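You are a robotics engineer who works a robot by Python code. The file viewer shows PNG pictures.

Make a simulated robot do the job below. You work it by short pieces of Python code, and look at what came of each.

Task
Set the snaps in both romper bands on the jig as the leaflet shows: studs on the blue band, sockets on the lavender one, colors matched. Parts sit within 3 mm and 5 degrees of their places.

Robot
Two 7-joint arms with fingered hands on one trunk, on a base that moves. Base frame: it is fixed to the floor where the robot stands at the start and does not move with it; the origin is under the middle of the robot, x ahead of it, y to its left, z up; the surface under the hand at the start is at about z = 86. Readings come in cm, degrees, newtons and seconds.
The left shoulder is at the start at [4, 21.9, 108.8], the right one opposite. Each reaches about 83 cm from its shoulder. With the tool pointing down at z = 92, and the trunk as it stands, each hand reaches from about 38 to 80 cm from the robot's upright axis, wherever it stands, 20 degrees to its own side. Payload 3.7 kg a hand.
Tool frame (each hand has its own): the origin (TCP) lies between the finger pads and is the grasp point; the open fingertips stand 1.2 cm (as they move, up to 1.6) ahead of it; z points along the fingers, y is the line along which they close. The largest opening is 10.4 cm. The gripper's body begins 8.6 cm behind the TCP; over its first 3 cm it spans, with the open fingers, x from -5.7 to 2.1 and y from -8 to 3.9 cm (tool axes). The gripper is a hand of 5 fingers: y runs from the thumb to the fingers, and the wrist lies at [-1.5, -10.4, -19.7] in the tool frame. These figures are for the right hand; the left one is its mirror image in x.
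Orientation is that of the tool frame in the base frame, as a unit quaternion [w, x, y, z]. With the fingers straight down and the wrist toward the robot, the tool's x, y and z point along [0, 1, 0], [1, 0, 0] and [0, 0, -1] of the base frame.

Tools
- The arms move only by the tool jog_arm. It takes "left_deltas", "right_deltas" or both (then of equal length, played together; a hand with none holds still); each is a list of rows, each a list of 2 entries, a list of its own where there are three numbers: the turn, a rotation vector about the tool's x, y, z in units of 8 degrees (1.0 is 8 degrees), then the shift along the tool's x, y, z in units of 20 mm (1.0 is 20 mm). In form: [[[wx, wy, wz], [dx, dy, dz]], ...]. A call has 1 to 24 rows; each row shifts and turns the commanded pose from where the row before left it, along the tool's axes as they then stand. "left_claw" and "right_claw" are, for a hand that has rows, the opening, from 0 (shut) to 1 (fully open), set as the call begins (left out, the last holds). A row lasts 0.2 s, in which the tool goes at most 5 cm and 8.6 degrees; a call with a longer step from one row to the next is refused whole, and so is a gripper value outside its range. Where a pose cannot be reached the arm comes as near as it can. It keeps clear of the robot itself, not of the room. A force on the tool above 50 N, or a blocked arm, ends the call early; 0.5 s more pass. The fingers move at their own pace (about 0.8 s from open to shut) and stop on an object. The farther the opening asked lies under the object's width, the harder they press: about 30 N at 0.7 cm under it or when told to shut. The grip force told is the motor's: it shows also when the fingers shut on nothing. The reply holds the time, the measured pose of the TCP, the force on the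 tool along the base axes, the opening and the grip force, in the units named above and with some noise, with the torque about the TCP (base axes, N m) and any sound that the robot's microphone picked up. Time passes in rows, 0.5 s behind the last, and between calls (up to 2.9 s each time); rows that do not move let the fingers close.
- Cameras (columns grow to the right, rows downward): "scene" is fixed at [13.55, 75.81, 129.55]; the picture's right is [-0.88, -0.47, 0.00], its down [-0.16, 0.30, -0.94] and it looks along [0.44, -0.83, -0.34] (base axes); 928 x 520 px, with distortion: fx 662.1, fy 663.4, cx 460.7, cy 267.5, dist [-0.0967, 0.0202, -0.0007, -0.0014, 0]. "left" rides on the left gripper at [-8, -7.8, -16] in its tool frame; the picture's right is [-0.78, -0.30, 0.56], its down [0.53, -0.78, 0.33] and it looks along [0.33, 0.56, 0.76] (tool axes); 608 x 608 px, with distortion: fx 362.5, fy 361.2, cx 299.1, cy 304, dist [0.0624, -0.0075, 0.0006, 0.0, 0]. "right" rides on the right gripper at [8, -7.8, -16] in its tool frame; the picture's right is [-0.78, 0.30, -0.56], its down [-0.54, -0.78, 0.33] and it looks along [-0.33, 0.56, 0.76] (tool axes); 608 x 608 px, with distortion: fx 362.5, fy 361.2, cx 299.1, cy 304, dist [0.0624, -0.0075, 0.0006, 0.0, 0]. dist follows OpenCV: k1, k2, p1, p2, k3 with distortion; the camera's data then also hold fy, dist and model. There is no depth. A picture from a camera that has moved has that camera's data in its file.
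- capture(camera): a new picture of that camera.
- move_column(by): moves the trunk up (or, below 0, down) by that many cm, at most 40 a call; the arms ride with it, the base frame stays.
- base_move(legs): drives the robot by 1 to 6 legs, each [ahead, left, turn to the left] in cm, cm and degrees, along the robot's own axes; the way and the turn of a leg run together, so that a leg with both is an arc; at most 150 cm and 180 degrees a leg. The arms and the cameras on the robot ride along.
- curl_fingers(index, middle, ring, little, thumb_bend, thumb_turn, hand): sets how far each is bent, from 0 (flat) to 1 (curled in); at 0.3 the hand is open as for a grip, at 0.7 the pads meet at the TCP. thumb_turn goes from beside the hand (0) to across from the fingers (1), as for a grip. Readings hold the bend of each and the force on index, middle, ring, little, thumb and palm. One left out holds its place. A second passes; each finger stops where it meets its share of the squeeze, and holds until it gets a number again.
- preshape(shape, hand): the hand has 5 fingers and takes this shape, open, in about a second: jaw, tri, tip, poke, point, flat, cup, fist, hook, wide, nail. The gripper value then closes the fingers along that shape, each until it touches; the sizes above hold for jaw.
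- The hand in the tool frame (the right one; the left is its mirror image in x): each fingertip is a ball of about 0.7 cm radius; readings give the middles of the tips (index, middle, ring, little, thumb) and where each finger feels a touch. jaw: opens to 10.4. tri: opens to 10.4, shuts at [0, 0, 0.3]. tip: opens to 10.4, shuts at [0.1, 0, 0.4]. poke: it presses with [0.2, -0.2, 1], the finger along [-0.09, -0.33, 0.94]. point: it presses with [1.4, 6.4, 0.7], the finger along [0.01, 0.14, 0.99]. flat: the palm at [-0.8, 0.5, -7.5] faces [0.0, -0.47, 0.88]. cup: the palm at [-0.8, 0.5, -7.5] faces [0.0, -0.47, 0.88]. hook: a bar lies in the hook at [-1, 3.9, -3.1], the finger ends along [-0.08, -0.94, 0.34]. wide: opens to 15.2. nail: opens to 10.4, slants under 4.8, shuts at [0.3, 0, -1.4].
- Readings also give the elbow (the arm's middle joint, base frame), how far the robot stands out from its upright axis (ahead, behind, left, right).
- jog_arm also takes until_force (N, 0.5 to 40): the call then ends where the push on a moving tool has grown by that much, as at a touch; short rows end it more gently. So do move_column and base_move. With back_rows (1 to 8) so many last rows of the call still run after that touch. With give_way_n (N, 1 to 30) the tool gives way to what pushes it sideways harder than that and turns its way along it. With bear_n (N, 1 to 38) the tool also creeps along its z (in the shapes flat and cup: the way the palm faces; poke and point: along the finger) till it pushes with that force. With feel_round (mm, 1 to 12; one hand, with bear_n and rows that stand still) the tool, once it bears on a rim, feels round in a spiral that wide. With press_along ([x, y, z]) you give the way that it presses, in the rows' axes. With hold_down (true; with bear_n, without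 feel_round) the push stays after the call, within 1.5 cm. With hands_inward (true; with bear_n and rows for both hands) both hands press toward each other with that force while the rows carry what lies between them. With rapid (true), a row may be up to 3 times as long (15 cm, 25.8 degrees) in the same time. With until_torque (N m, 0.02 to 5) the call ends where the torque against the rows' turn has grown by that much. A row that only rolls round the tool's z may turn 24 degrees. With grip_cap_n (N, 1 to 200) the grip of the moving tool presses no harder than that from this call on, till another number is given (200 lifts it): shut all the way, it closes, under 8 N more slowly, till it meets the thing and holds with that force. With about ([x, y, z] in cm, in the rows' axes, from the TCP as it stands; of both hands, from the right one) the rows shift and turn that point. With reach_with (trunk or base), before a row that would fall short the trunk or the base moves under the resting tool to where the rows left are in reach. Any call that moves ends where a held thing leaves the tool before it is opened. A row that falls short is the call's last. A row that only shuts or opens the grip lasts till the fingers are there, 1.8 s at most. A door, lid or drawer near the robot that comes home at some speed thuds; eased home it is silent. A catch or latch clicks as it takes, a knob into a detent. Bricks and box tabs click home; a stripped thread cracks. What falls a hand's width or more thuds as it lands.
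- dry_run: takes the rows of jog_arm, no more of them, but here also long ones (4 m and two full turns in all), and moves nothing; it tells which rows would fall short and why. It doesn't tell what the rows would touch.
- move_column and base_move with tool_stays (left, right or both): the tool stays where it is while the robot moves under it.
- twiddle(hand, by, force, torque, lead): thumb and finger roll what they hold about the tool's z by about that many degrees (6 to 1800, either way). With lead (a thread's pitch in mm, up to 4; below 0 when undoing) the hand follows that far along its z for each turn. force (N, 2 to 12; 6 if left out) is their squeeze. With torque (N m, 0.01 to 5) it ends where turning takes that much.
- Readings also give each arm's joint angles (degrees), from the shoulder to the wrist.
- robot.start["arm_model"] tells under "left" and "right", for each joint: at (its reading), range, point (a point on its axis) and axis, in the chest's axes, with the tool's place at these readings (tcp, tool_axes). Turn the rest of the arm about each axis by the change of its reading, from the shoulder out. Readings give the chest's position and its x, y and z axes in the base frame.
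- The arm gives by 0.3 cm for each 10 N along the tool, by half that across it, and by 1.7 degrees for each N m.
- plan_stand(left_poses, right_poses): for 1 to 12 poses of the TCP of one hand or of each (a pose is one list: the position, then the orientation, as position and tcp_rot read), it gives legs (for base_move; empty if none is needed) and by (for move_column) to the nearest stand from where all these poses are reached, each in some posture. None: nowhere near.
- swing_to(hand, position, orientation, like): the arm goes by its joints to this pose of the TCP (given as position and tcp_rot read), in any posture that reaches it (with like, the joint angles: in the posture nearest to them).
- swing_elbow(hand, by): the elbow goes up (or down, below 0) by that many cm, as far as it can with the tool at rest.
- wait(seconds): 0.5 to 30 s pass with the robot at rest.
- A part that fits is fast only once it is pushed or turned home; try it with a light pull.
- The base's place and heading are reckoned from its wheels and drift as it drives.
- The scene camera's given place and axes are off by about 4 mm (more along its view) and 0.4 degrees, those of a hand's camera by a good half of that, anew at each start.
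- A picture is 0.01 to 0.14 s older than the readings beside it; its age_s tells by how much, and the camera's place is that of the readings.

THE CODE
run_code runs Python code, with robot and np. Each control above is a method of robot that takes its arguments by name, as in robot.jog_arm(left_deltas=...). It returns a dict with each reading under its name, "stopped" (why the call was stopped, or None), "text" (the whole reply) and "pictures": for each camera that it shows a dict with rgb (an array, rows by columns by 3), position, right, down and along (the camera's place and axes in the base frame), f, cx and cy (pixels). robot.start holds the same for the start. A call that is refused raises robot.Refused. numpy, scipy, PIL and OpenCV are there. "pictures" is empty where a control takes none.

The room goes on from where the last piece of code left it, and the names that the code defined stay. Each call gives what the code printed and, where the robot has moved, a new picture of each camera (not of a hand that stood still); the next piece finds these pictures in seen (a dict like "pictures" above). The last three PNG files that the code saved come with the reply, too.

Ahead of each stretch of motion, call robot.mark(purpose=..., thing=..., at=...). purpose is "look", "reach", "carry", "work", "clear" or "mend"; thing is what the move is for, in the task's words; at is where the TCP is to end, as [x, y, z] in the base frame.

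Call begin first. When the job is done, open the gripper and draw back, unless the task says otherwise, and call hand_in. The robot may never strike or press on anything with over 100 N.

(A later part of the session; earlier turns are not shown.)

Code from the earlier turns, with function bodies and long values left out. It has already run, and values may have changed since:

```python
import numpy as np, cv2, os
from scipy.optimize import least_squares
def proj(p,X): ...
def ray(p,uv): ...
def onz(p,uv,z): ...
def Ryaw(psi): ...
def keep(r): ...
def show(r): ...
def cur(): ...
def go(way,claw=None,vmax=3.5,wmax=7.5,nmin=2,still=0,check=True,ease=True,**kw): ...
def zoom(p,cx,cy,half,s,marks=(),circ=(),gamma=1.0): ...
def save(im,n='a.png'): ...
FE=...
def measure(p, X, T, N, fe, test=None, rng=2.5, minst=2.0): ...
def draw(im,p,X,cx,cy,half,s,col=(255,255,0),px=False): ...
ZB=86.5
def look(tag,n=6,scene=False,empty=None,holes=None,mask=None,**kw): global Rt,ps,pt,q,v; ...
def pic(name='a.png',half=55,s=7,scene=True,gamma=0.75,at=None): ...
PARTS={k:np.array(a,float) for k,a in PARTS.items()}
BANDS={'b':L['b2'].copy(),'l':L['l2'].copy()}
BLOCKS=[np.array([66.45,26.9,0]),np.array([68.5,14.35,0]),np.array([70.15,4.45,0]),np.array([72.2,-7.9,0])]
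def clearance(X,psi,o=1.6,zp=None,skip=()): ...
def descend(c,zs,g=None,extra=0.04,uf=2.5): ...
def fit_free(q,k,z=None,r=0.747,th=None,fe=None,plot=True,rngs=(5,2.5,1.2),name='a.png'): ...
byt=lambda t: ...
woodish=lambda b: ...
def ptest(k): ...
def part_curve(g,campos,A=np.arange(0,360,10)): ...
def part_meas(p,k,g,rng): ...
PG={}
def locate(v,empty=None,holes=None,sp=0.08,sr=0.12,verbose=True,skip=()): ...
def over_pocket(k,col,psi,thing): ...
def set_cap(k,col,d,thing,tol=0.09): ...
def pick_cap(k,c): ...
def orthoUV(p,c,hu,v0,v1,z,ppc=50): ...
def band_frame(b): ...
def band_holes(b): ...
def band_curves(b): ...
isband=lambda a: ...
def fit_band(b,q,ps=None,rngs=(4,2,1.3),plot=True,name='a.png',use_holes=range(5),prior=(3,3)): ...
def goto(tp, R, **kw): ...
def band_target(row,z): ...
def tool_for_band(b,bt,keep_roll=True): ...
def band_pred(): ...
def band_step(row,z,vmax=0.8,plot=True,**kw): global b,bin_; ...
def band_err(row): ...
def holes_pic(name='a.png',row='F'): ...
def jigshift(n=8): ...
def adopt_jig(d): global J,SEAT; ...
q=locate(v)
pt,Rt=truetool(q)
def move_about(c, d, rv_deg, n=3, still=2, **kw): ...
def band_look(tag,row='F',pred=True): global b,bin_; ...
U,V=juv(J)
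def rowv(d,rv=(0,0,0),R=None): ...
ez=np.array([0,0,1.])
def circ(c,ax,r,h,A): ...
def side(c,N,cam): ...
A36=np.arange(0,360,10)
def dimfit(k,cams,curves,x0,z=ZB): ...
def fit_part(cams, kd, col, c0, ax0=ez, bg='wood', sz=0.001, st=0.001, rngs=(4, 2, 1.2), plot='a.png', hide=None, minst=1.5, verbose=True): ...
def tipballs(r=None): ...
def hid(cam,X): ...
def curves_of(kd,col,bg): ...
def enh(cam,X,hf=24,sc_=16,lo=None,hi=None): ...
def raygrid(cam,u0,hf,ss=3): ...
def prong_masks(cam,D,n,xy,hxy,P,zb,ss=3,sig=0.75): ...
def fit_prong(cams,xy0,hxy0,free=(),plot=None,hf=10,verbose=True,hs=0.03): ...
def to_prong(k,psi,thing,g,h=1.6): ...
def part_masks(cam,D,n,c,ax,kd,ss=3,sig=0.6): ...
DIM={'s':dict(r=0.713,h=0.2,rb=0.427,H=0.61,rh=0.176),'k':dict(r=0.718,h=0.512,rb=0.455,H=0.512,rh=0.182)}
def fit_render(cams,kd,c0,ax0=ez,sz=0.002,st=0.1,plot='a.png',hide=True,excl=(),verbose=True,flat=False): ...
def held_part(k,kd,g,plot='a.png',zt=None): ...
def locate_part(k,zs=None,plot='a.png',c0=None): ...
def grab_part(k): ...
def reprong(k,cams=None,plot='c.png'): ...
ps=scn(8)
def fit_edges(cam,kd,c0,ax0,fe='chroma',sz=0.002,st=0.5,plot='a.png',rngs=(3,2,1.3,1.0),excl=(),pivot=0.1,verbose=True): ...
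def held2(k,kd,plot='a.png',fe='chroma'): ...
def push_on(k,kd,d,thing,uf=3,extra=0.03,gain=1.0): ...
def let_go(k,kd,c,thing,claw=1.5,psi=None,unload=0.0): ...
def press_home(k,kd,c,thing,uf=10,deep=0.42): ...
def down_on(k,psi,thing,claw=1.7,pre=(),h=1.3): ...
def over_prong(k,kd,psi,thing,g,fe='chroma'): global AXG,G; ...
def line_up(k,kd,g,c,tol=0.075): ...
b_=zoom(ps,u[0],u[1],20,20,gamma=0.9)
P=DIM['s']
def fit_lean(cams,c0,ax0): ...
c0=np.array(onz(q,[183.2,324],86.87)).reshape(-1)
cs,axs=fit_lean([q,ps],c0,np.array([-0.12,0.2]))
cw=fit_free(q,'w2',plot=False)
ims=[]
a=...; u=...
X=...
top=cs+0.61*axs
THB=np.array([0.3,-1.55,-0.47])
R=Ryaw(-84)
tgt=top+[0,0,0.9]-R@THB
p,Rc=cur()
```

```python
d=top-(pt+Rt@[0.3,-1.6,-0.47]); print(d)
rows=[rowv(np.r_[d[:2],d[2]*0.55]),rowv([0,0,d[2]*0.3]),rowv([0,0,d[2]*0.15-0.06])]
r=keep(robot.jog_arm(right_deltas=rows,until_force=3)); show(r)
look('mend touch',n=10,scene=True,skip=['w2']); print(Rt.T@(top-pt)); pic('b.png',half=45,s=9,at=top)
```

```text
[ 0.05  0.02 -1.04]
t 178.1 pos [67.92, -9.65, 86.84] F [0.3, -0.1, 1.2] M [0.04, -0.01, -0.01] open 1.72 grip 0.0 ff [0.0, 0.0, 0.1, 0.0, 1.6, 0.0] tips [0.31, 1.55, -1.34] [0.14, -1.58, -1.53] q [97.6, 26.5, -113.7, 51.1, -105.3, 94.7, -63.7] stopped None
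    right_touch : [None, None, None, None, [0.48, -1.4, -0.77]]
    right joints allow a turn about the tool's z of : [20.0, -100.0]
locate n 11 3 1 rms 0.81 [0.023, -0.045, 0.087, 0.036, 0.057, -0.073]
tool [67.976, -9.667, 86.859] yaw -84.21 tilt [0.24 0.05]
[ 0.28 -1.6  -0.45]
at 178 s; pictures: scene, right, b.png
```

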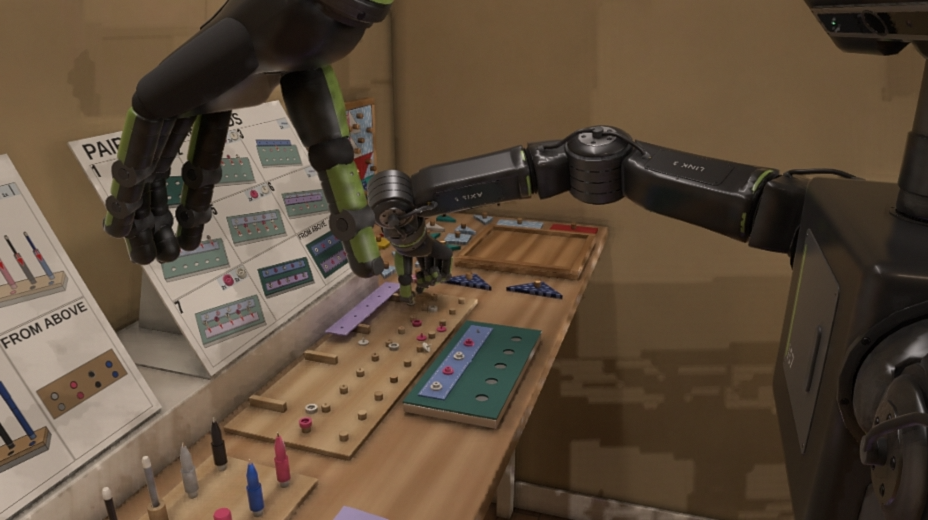

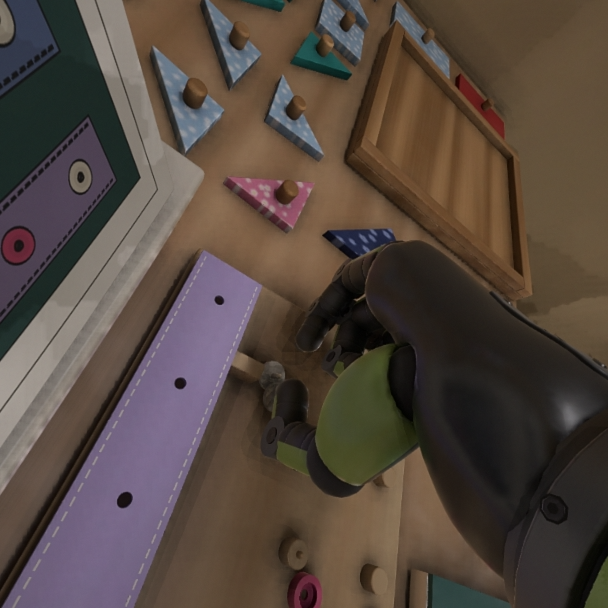

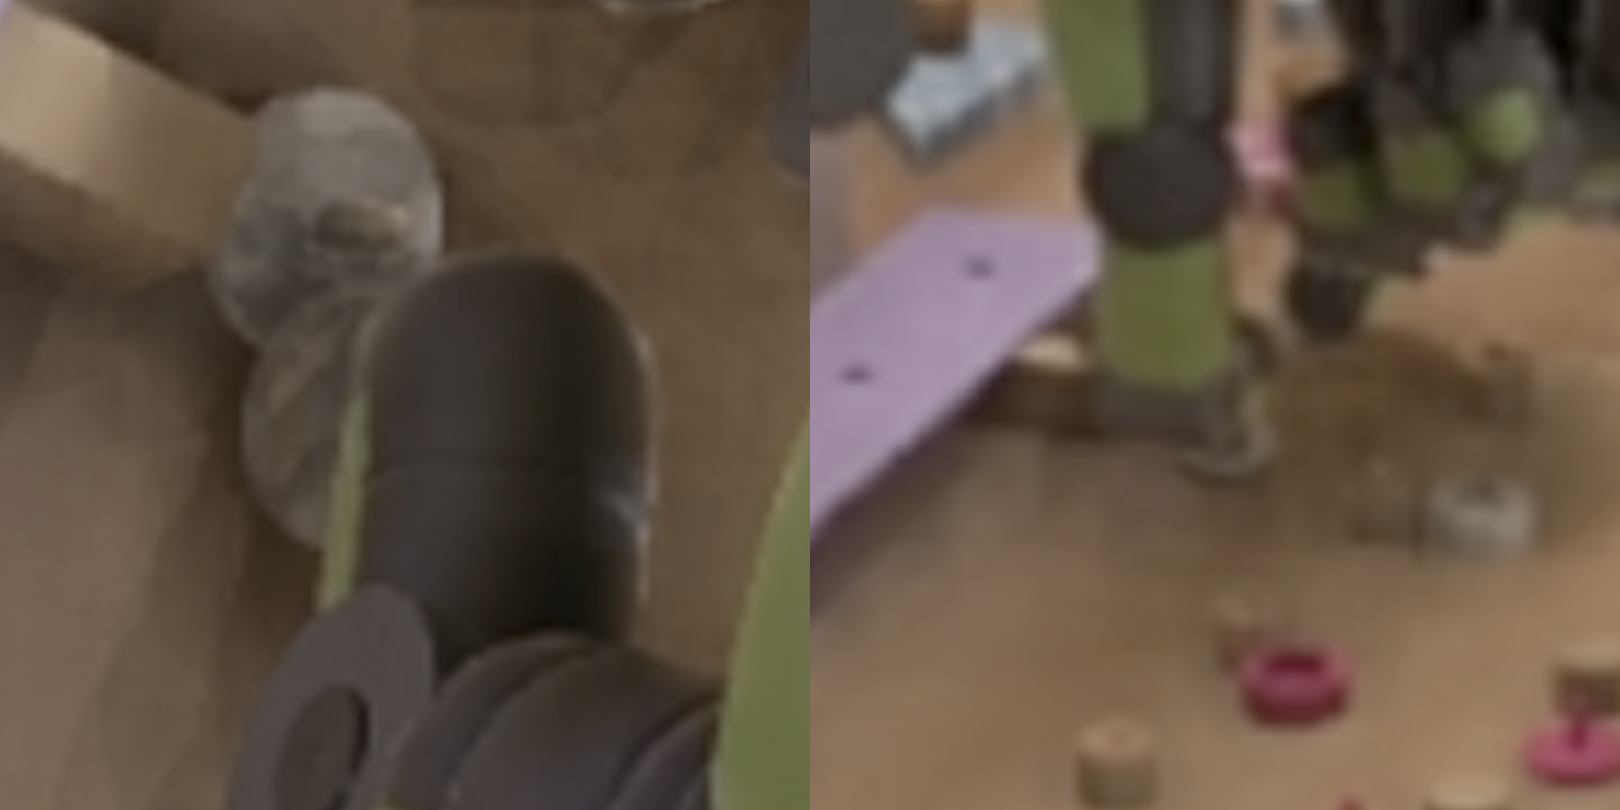

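```python
e=np.array([np.cos(np.radians(126)),np.sin(np.radians(126)),0])
robot.mark(purpose='mend',thing='white stud',at=[float(a) for a in pt+2.2*e-[0,0,0.2]])
rows=[rowv(0.15*e-0.07*ez),rowv(0.3*e-0.08*ez),rowv(0.35*e-0.08*ez),rowv(0.3*e-0.03*ez)]
r=keep(robot.jog_arm(right_deltas=rows,until_force=8)); show(r)
look('mend drag1',n=10,scene=True,skip=['w2']); pic('b.png',half=45,s=9,at=top+0.5*e)
```

```text
t 179.4 pos [67.37, -8.83, 86.73] F [0.6, -0.9, 4.9] M [0.07, 0.0, 0.0] open 1.69 grip 0.0 ff [0.0, 0.1, 0.1, 0.0, 4.5, 0.0] tips [0.31, 1.55, -1.34] [0.31, -1.51, -1.5] q [97.7, 26.7, -113.5, 53.3, -105.2, 95.3, -61.7] stopped None
    right_touch : [None, None, None, None, [0.63, -1.02, -0.84]]
    right joints allow a turn about the tool's z of : [20.0, -100.0]
locate n 10 3 1 rms 1.23 [0.07, -0.011, 0.0, -0.024, 0.005, 0.013]
tool [67.442, -8.872, 86.657] yaw -84.17 tilt [0.43 0.  ]
at 179 s; pictures: scene, right, b.png
```

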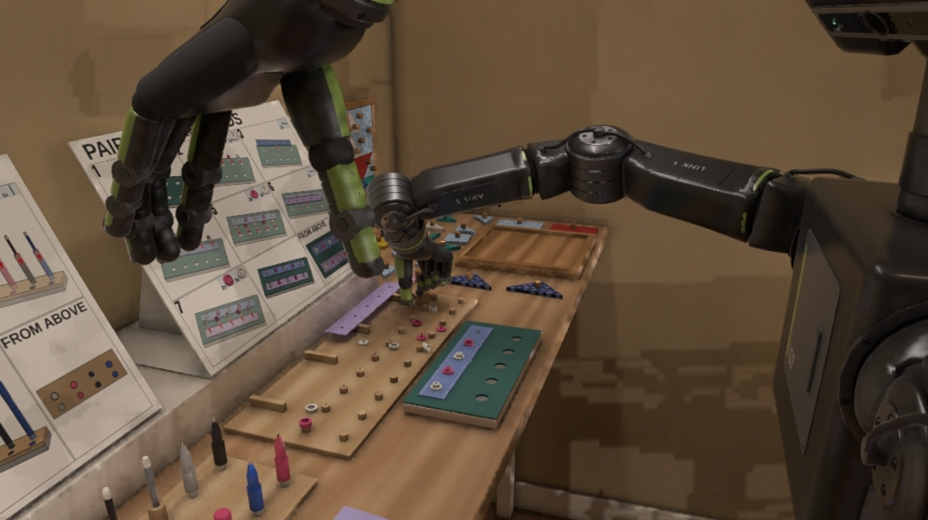

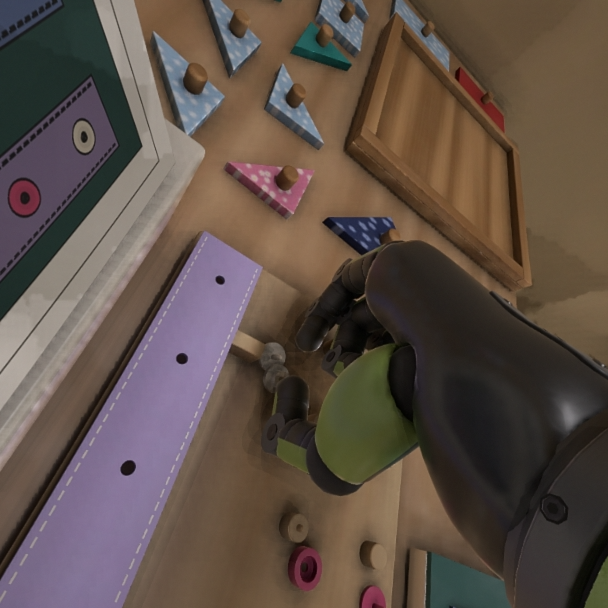

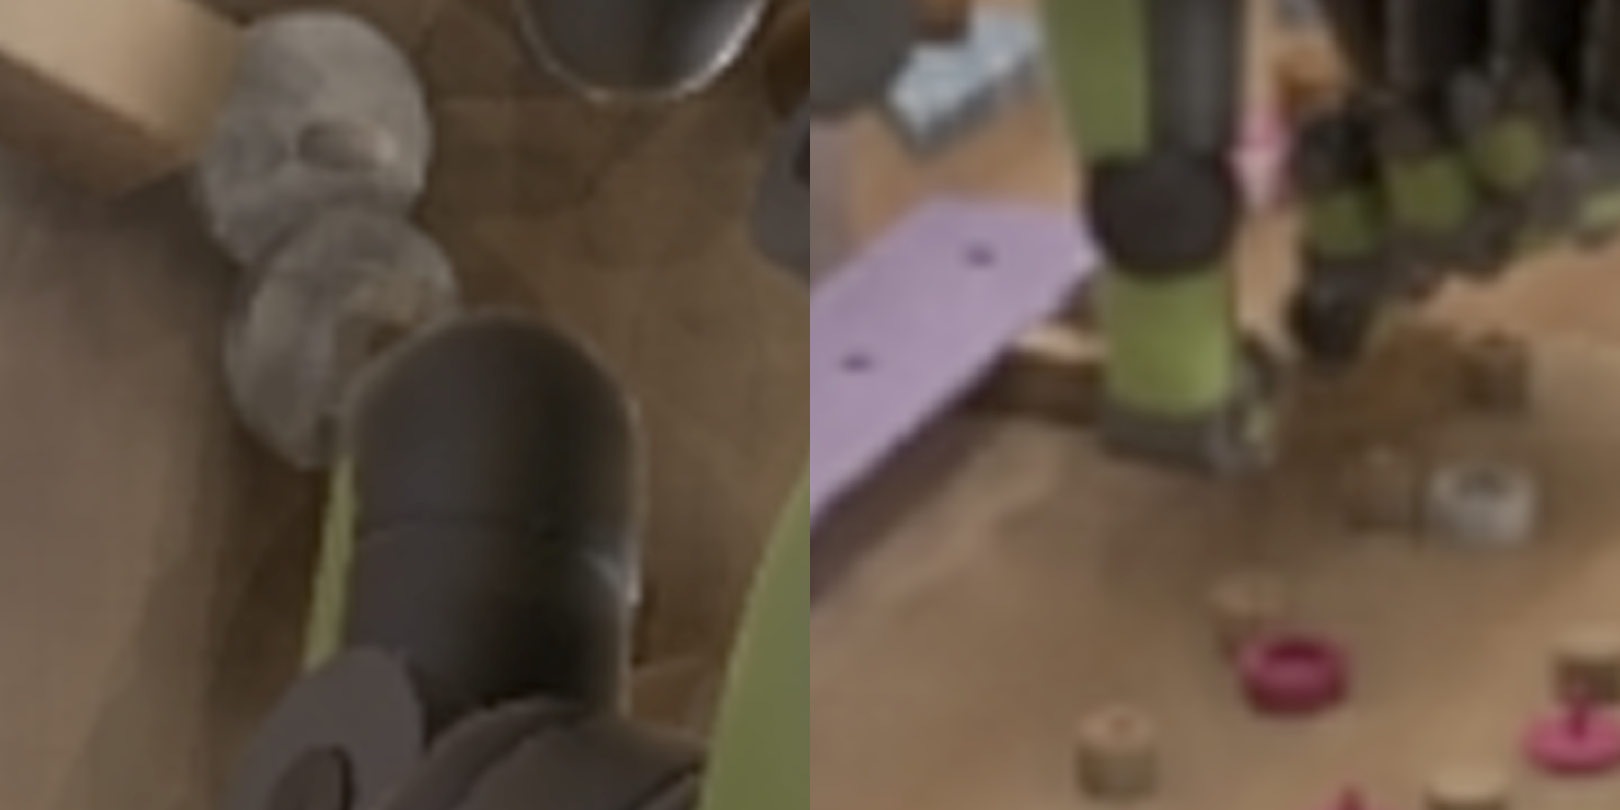

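```python
cs=cs+0.15*e
tp=np.r_[cs[:2],ZB+1.45]-Rt@[0.36,0.0,-0.46]
robot.mark(purpose='mend',thing='white stud',at=[float(a) for a in tp-[0,0,1.0]])
d=tp-pt; d[2]+=0.15; print(d)
rows=[rowv([0,0,0.55]),rowv(np.r_[d[:2]*0.4,d[2]-0.55]),rowv(np.r_[d[:2]*0.6,0])]
r=keep(robot.jog_arm(right_deltas=rows)); show(r)
look('mend hover2',n=12,scene=True,skip=['w2'])
def showlean(cs,axs,cw,name='b.png'):
    ims=[]
    for cam,hf,s_ in ((q,36,11),(ps,18,22)):
        u=proj(cam,cs)[0]; a=zoom(cam,u[0],u[1],hf,s_,gamma=0.65)
        for r_,h_ in ((P['r'],P['h']),(P['rb'],P['H']),(P['rh'],P['H'])): draw(a,cam,circ(cs,axs,r_,h_,A36[::2])[0],u[0],u[1],hf,s_,(255,0,0))
        draw(a,cam,circ(cw,ez,0.747,0,A36[::2])[0],u[0],u[1],hf,s_); draw(a,cam,cw+[0,0,0.82],u[0],u[1],hf,s_); ims.append(a)
    save(np.hstack(ims),name)
cs2,axs2=fit_render([q],'s',cs-[0,0,0.04],ax0=axs*[0.8,0.8,1],st=0.05,excl=[(cw,0.8)]); showlean(cs2,axs2,cw)
```

```text
[0.34 0.77 0.98]
t 180.5 pos [67.58, -8.06, 87.49] F [-0.8, 0.0, 0.3] M [0.0, -0.02, 0.01] open 1.81 grip 0.1 ff [0.0, 0.1, 0.0, 0.0, 0.0, 0.0] tips [0.31, 1.55, -1.34] [0.24, -1.62, -1.47] q [98.2, 25.3, -113.2, 52.0, -104.8, 96.4, -62.3] stopped None
    right joints allow a turn about the tool's z of : [20.0, -100.0]
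locate n 8 3 2 rms 0.84 [-0.119, -0.118, -0.154, -0.037, -0.06, -0.069]
tool [67.647, -8.014, 87.44] yaw -84.14 tilt [ 0.22 -0.07]
part [68.106, -8.006, 86.691] axis [-9.7, 12.1] rms 0.77 in tool [0.455, 0.038, 0.751] [-8.2, -12.9]
at 181 s; pictures: scene, right, a.png, b.png
```

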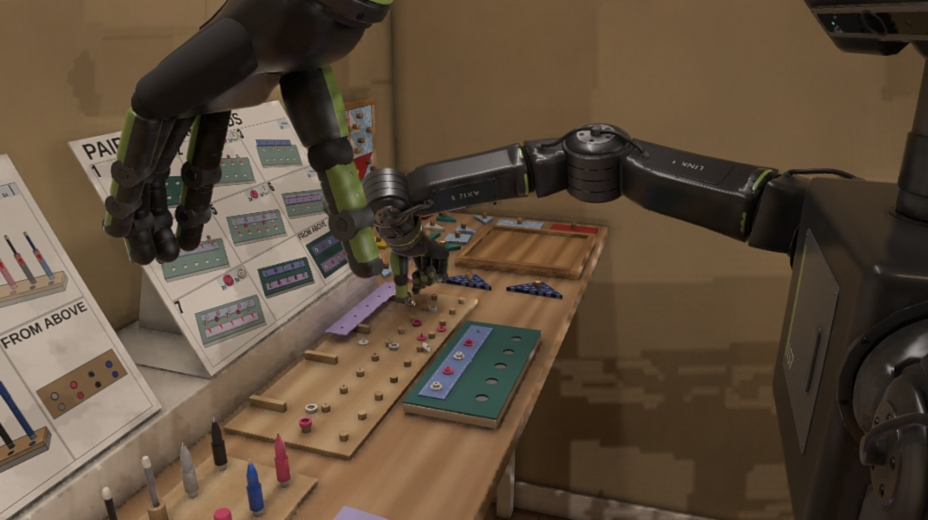

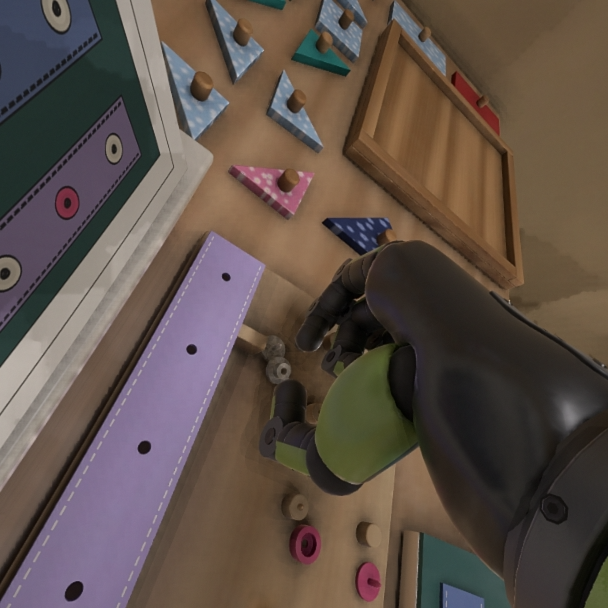

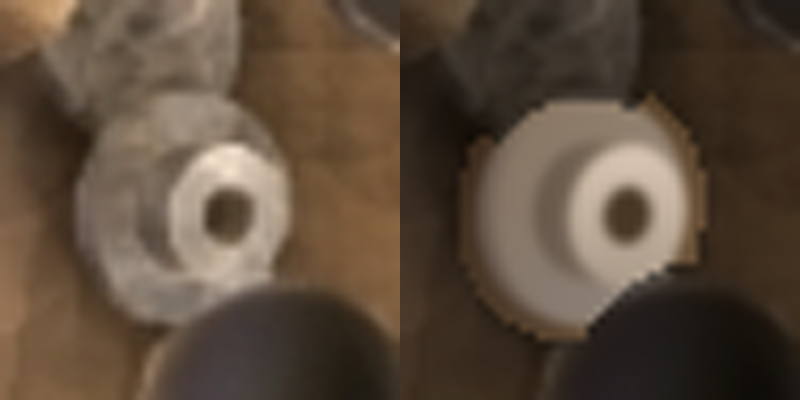

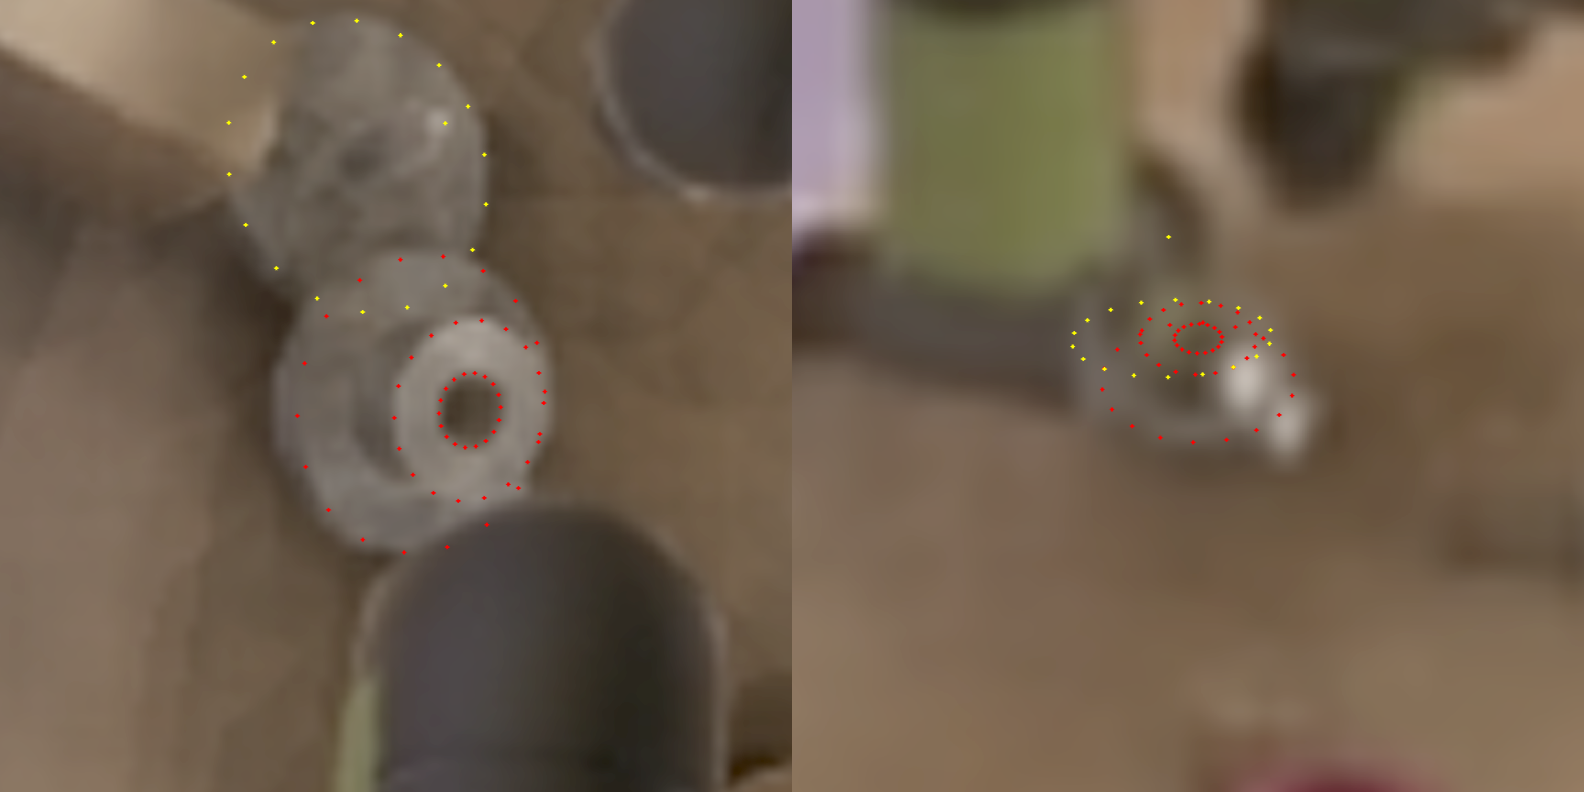

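```python
dr=lambda a:np.array([np.cos(np.radians(a)),np.sin(np.radians(a)),0])
dz=(ZB+0.42-0.46)-pt[2]
robot.mark(purpose='mend',thing='white stud',at=[float(a) for a in pt+dz*ez+1.25*dr(92)])
rows=[rowv(0.6*dz*ez+0.03*dr(0)),rowv(0.4*dz*ez),rowv(0.4*dr(96)),rowv(0.45*dr(94)),rowv(0.4*dr(84))]
r=keep(robot.jog_arm(right_deltas=rows,until_force=3)); show(r)
look('mend rake1',n=12,scene=True,skip=['w2']); pic('b.png',half=45,s=9)
cs3,axs3=fit_render([q],'s',np.r_[(pt+Rt@[0.45,0.55,0])[:2],ZB],st=0.1)
```

```text
t 181.9 pos [67.6, -6.73, 86.53] F [0.0, -0.7, 0.2] M [0.01, 0.03, -0.03] open 1.81 grip 0.0 ff [0.0, 0.0, 0.1, 0.1, 0.0, 0.0] tips [0.31, 1.55, -1.34] [0.24, -1.62, -1.47] q [96.9, 23.6, -113.1, 51.0, -104.7, 96.1, -61.1] stopped None
    right joints allow a turn about the tool's z of : [20.0, -100.0]
locate n 0 4 2 rms 0.52 [-0.023, -0.085, 0.005, -0.084, -0.104, -0.024]
tool [67.666, -6.762, 86.44] yaw -84.12 tilt [ 0.32 -0.03]
part [68.105, -7.386, 86.5] axis [0.8, -1.3] rms 0.81 in tool [0.374, 0.666, -0.057] [0.9, 1.5]
at 182 s; pictures: scene, right, b.png, a.png
```

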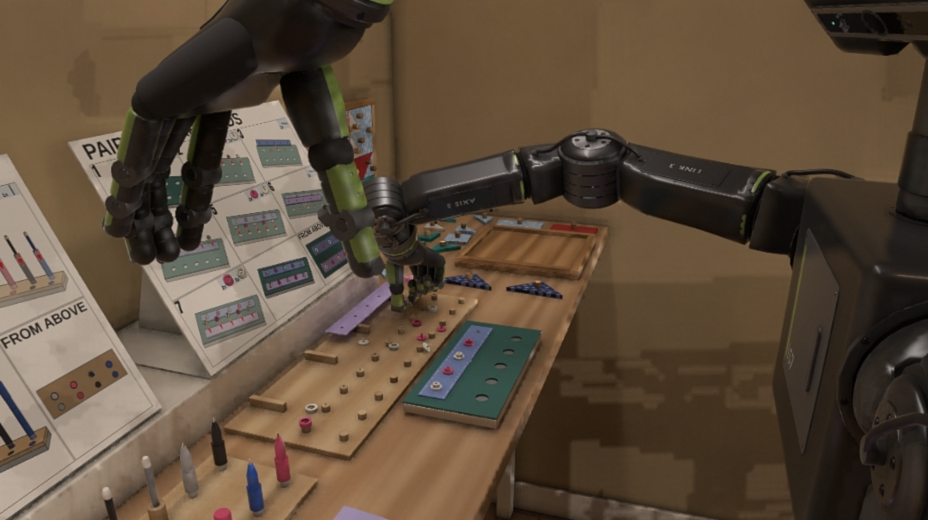

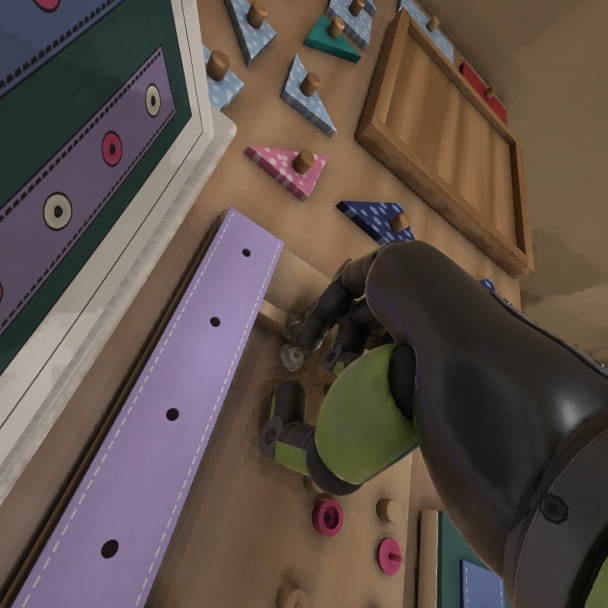

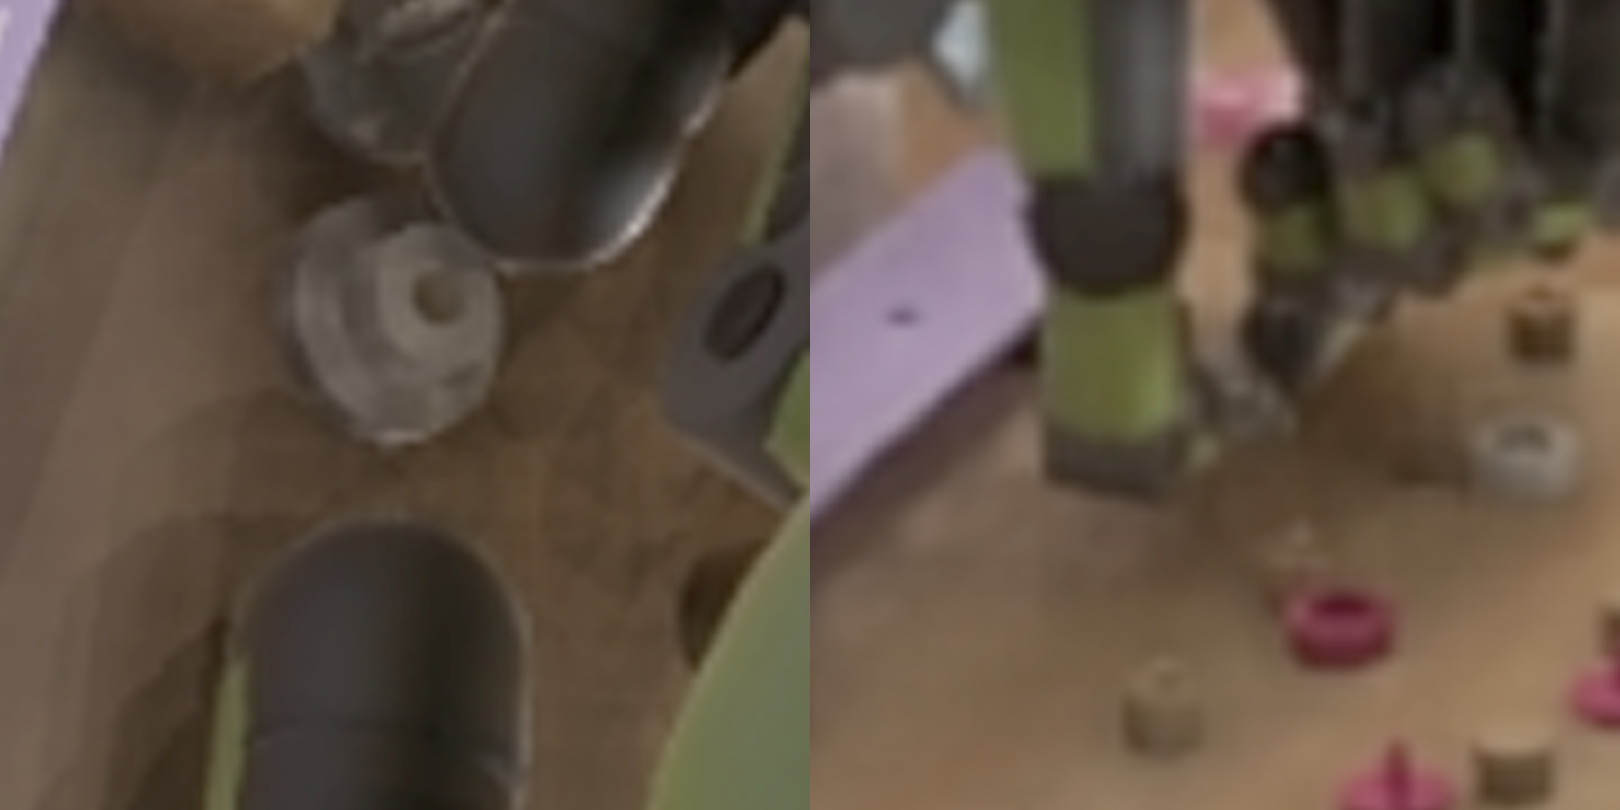

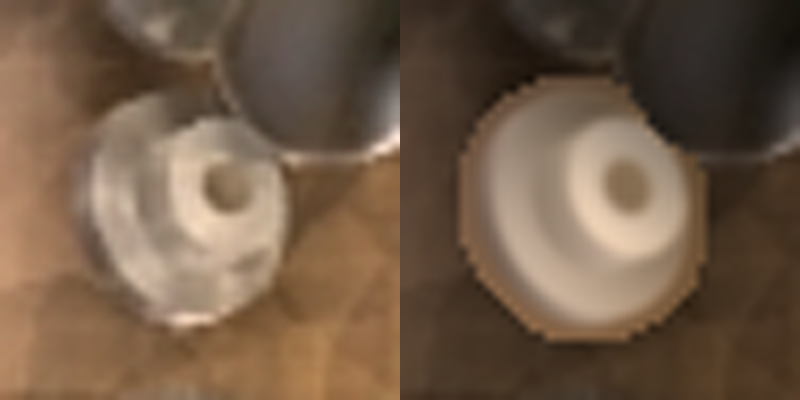

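```python
robot.mark(purpose='mend',thing='white stud',at=[float(a) for a in pt+1.9*dr(98)])
rows=[rowv(0.35*dr(72)),rowv(0.55*dr(98)),rowv(0.6*dr(108)),rowv(0.5*dr(110))]
r=keep(robot.jog_arm(right_deltas=rows,until_force=3)); show(r)
look('mend rake2',n=12,scene=True); pic('b.png',half=55,s=7)
cs3,axs3=fit_render([q],'s',np.r_[(pt+Rt@[0.35,0.66,0])[:2],ZB],flat=True); PARTS['sw2']=cs3[:2].copy()
cw=fit_free(q,'w2',plot=False)
print([(psi,round(float(clearance(PARTS['sw2'],psi,1.6,None,('sw2',))[0]),2)) for psi in range(-96,-70,3)])
```

```text
t 183.2 pos [67.25, -4.75, 86.58] F [0.3, -0.1, 0.1] M [0.0, 0.0, -0.01] open 1.81 grip 0.1 ff [0.0, 0.1, 0.0, 0.0, 0.1, 0.0] tips [0.31, 1.55, -1.34] [0.24, -1.62, -1.47] q [96.9, 21.7, -112.6, 51.1, -104.3, 97.3, -59.5] stopped None
    right joints allow a turn about the tool's z of : [20.0, -110.0]
locate n 0 4 3 rms 0.37 [-0.018, -0.036, -0.061, -0.022, -0.054, -0.024]
tool [67.357, -4.77, 86.524] yaw -84.1 tilt [ 0.33 -0.04]
part [68.208, -5.509, 86.5] axis [-0.0, -0.0] rms 0.64 in tool [0.77, 0.823, 0.03] [0.3, 0.1]
w2 [68.88, -8.909, 86.73] moved [-0.01 -0.02] n 43 rms 1.83 in tool [ 1.09  4.27 -0.19]
[(-96, 0.29), (-93, 0.15), (-90, 0.02), (-87, -0.1), (-84, -0.19), (-81, -0.24), (-78, -0.25), (-75, -0.22), (-72, -0.15)]
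at 183 s; pictures: scene, right, b.png, a.png
```

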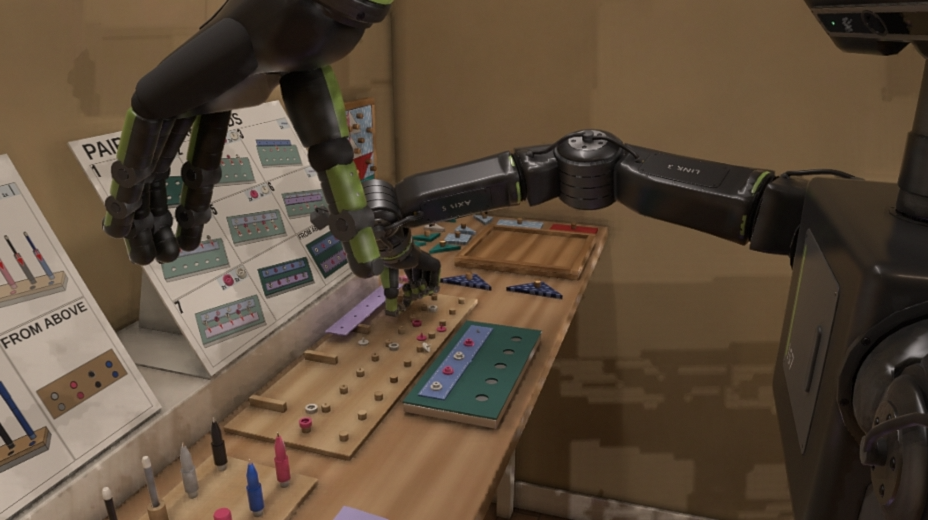

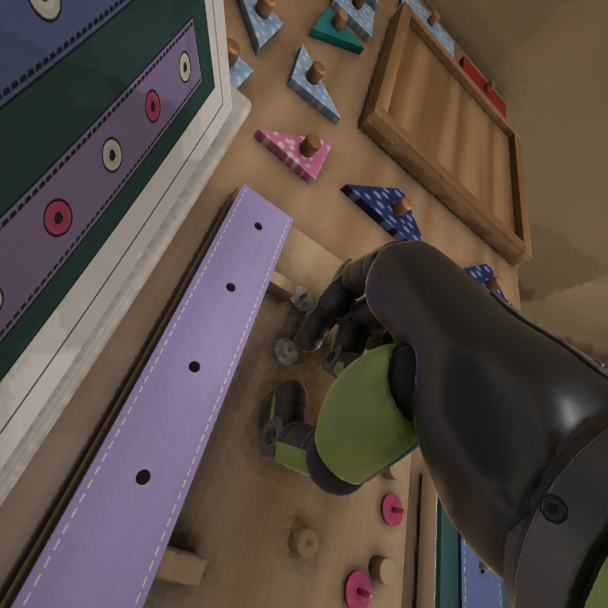

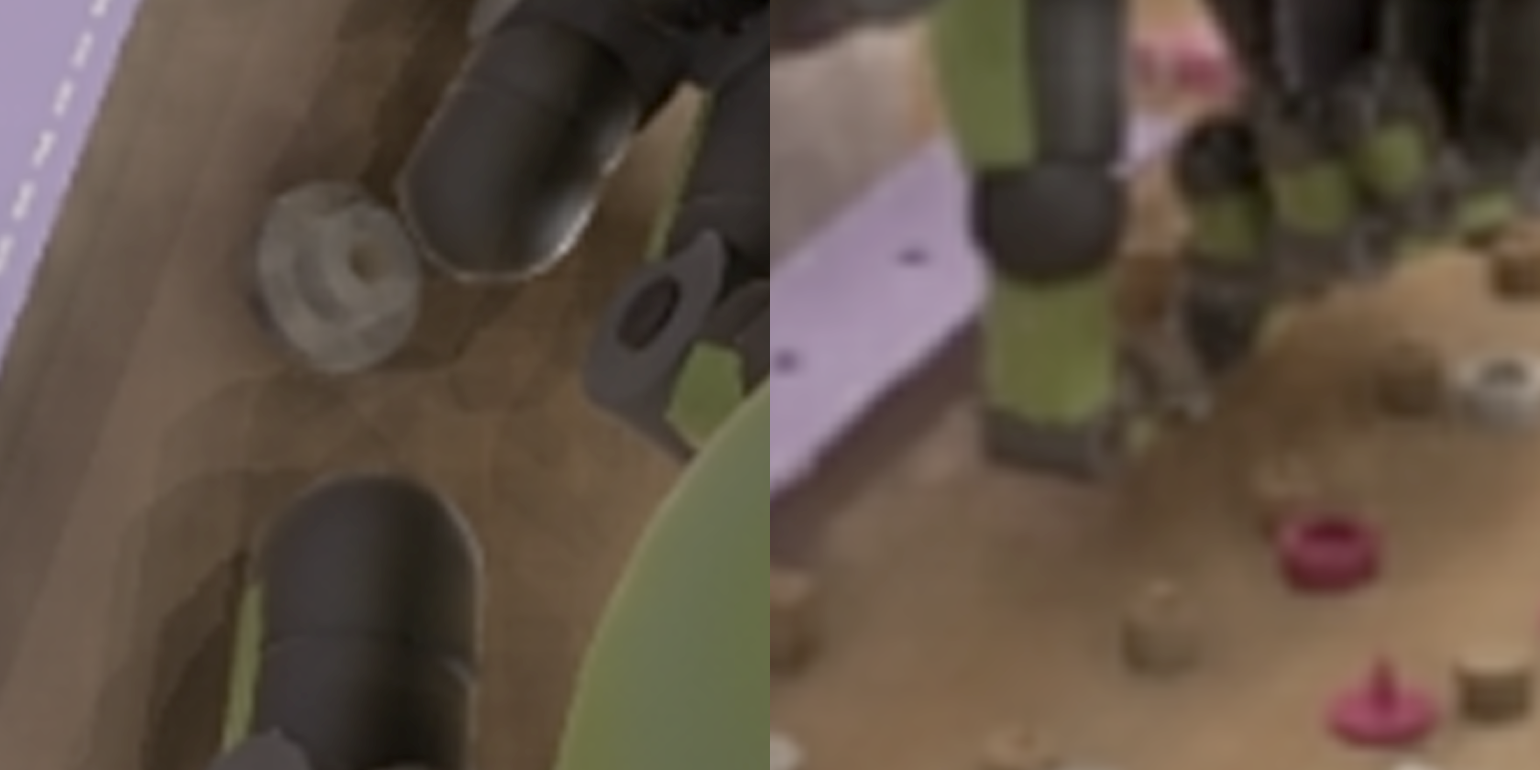

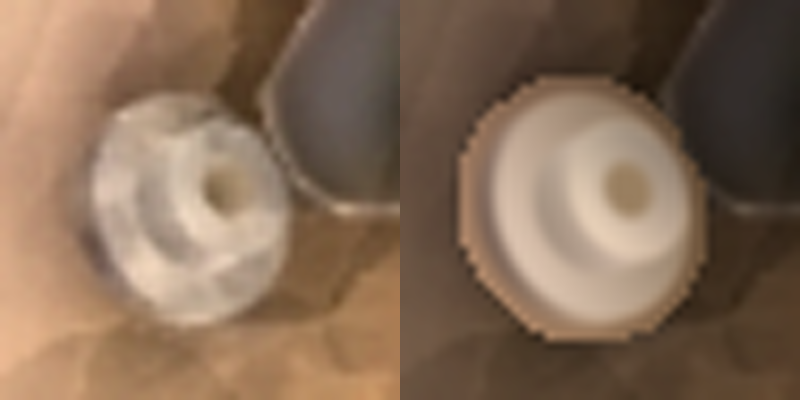

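```python
def tri2(obs):
    A=np.zeros((3,3)); B=np.zeros(3)
    for tag,uv in obs:
        cam=byt(tag); d=ray(cam,uv)[0]; M=np.eye(3)-np.outer(d,d); A+=M; B+=M@cam['position']
    return np.linalg.solve(A,B)
p1=tri2([('mend rake2',(185,67)),('mend hover',(73,200)),('F3 done',(459,80)),('sw1 down',(402,52))])
p2=tri2([('F3 done',(389,16)),('F3 above',(372,35)),('sw1 down',(312,74)),('m2',(522,101))])
p3=tri2([('F3 done',(487,40)),('F3 above',(470,55)),('mend hover',(0,73)),('sp0 down',(605,112))][:3])
print(p1,p2,p3,[round(float(a@V),2) for a in (p1,p2,p3)])
n=np.cross(p2-p1,p3-p1); n/=np.linalg.norm(n); n*=-np.sign(n@V); print('normal',n)
for psi in (-84,-90,-94):
    R=Ryaw(psi); tp=np.r_[PARTS['sw2'],ZB]-R@[0.22,-0.08,-0.46]
    print(psi,'camera',(tp+R@[8,-7.8,-16]-p1)@n,'wrist',(tp+R@[-1.5,-10.4,-19.7]-p1)@n)
print('now',(q['position']-p1)@n)
u=proj(ps,q['position'])[0]; save(zoom(ps,u[0],u[1],60,8,marks=[q['position']],circ=[(q['position'],3,'ball')]),'b.png')
```

```text
[78.18 -6.2  94.86] [76.64  2.   94.88] [79.53 -5.95 97.37] [76.13, 75.95, 77.51]
normal [-0.86 -0.16  0.48]
-84 camera 4.576957115520834 wrist 14.469994257729327
-90 camera 3.9707507656776864 wrist 13.510105437211854
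-94 camera 3.6147109649310836 wrist 12.870759608573538
now 5.261902906322079
at 183 s; pictures: b.png
```

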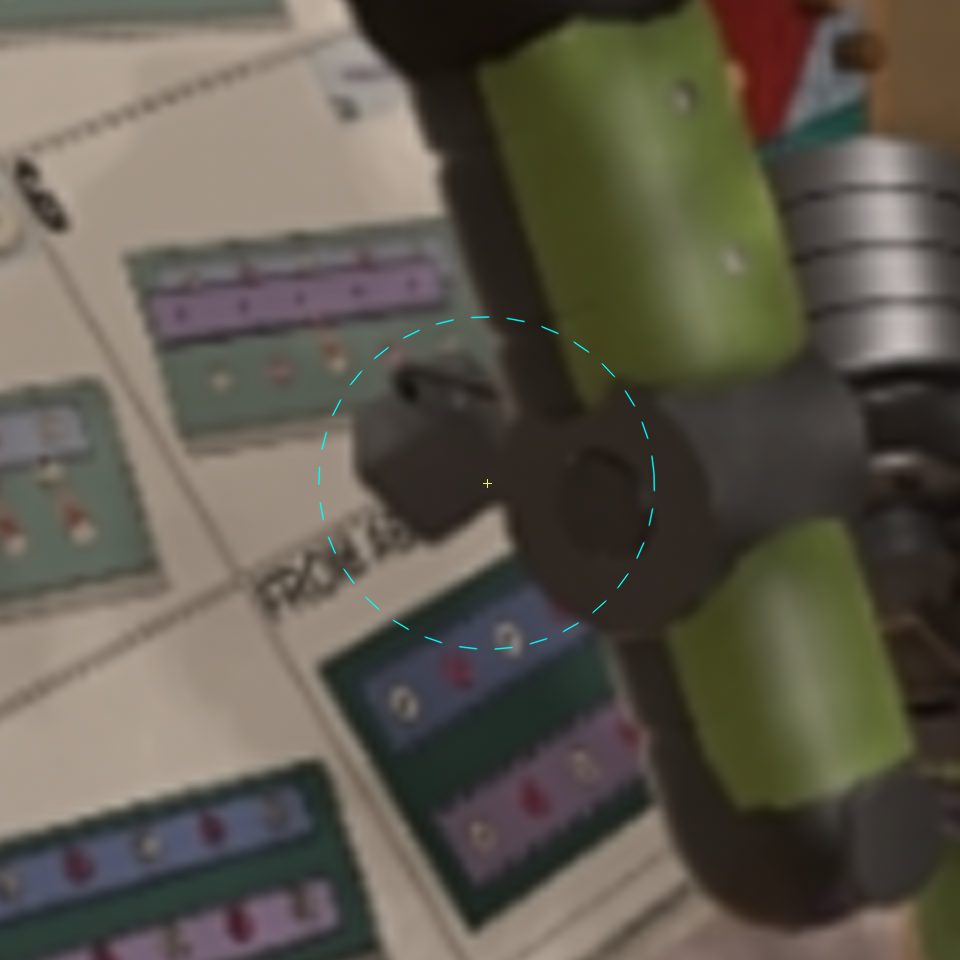

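```python
R=Ryaw(-93); GRIP=np.array([0.22,-0.06,-0.46]); tp=np.r_[PARTS['sw2'],ZB+0.3]-R@GRIP
robot.mark(purpose='reach',thing='white stud',at=[float(a) for a in tp-[0,0,0.3]])
r=goto(tp,R,vmax=0.6,wmax=4,until_force=3)
look('sw2 above',n=10,skip=['w2']); c=locate_part('sw2',plot=None)
r=descend(c,ZB,extra=0.0,uf=3); look('sw2 down',n=10,skip=['w2']); c=locate_part('sw2'); pic('b.png')
```

```text
t 184.3 pos [67.96, -5.61, 86.51] F [0.8, -0.2, 1.0] M [-0.01, 0.01, -0.04] open 1.81 grip 0.0 ff [0.0, 0.1, 0.1, 0.0, 0.0, 0.0] tips [0.31, 1.55, -1.34] [0.24, -1.62, -1.47] q [94.4, 16.7, -112.1, 37.9, -102.5, 99.9, -59.7] stopped None
    right joints allow a turn about the tool's z of : [10.0, -110.0]
locate n 0 4 2 rms 0.52 [-0.107, 0.017, -0.068, -0.03, -0.069, 0.153]
tool [68.005, -5.581, 86.329] yaw -92.75 tilt [ 0.02 -0.  ]
part [68.203, -5.489, 86.5] axis [-0.0, -0.0] rms 0.74 in tool [0.193, -0.101, -0.171] [0.0, 0.0]
move [-0.03  0.04 -0.29]
t 186.0 pos [67.92, -5.49, 86.11] F [0.3, -0.8, 2.4] M [0.03, -0.02, 0.02] open 1.81 grip 0.0 ff [1.6, 0.1, 0.1, 0.0, 0.2, 0.0] tips [0.32, 1.6, -1.38] [0.24, -1.62, -1.47] q [94.0, 16.5, -112.2, 37.6, -102.6, 99.5, -59.7] stopped None
    right_touch : [[0.62, 1.32, -0.71], None, None, None, None]
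    right joints allow a turn about the tool's z of : [10.0, -110.0]
locate n 0 4 1 rms 0.33 [-0.006, -0.028, -0.084, -0.05, -0.037, -0.077]
tool [68.029, -5.603, 86.041] yaw -92.8 tilt [ 0.13 -0.02]
part [68.21, -5.488, 86.5] axis [-0.0, -0.0] rms 0.77 in tool [0.176, -0.124, -0.459] [0.1, 0.0]
at 186 s; pictures: scene, right, a.png, b.png
```

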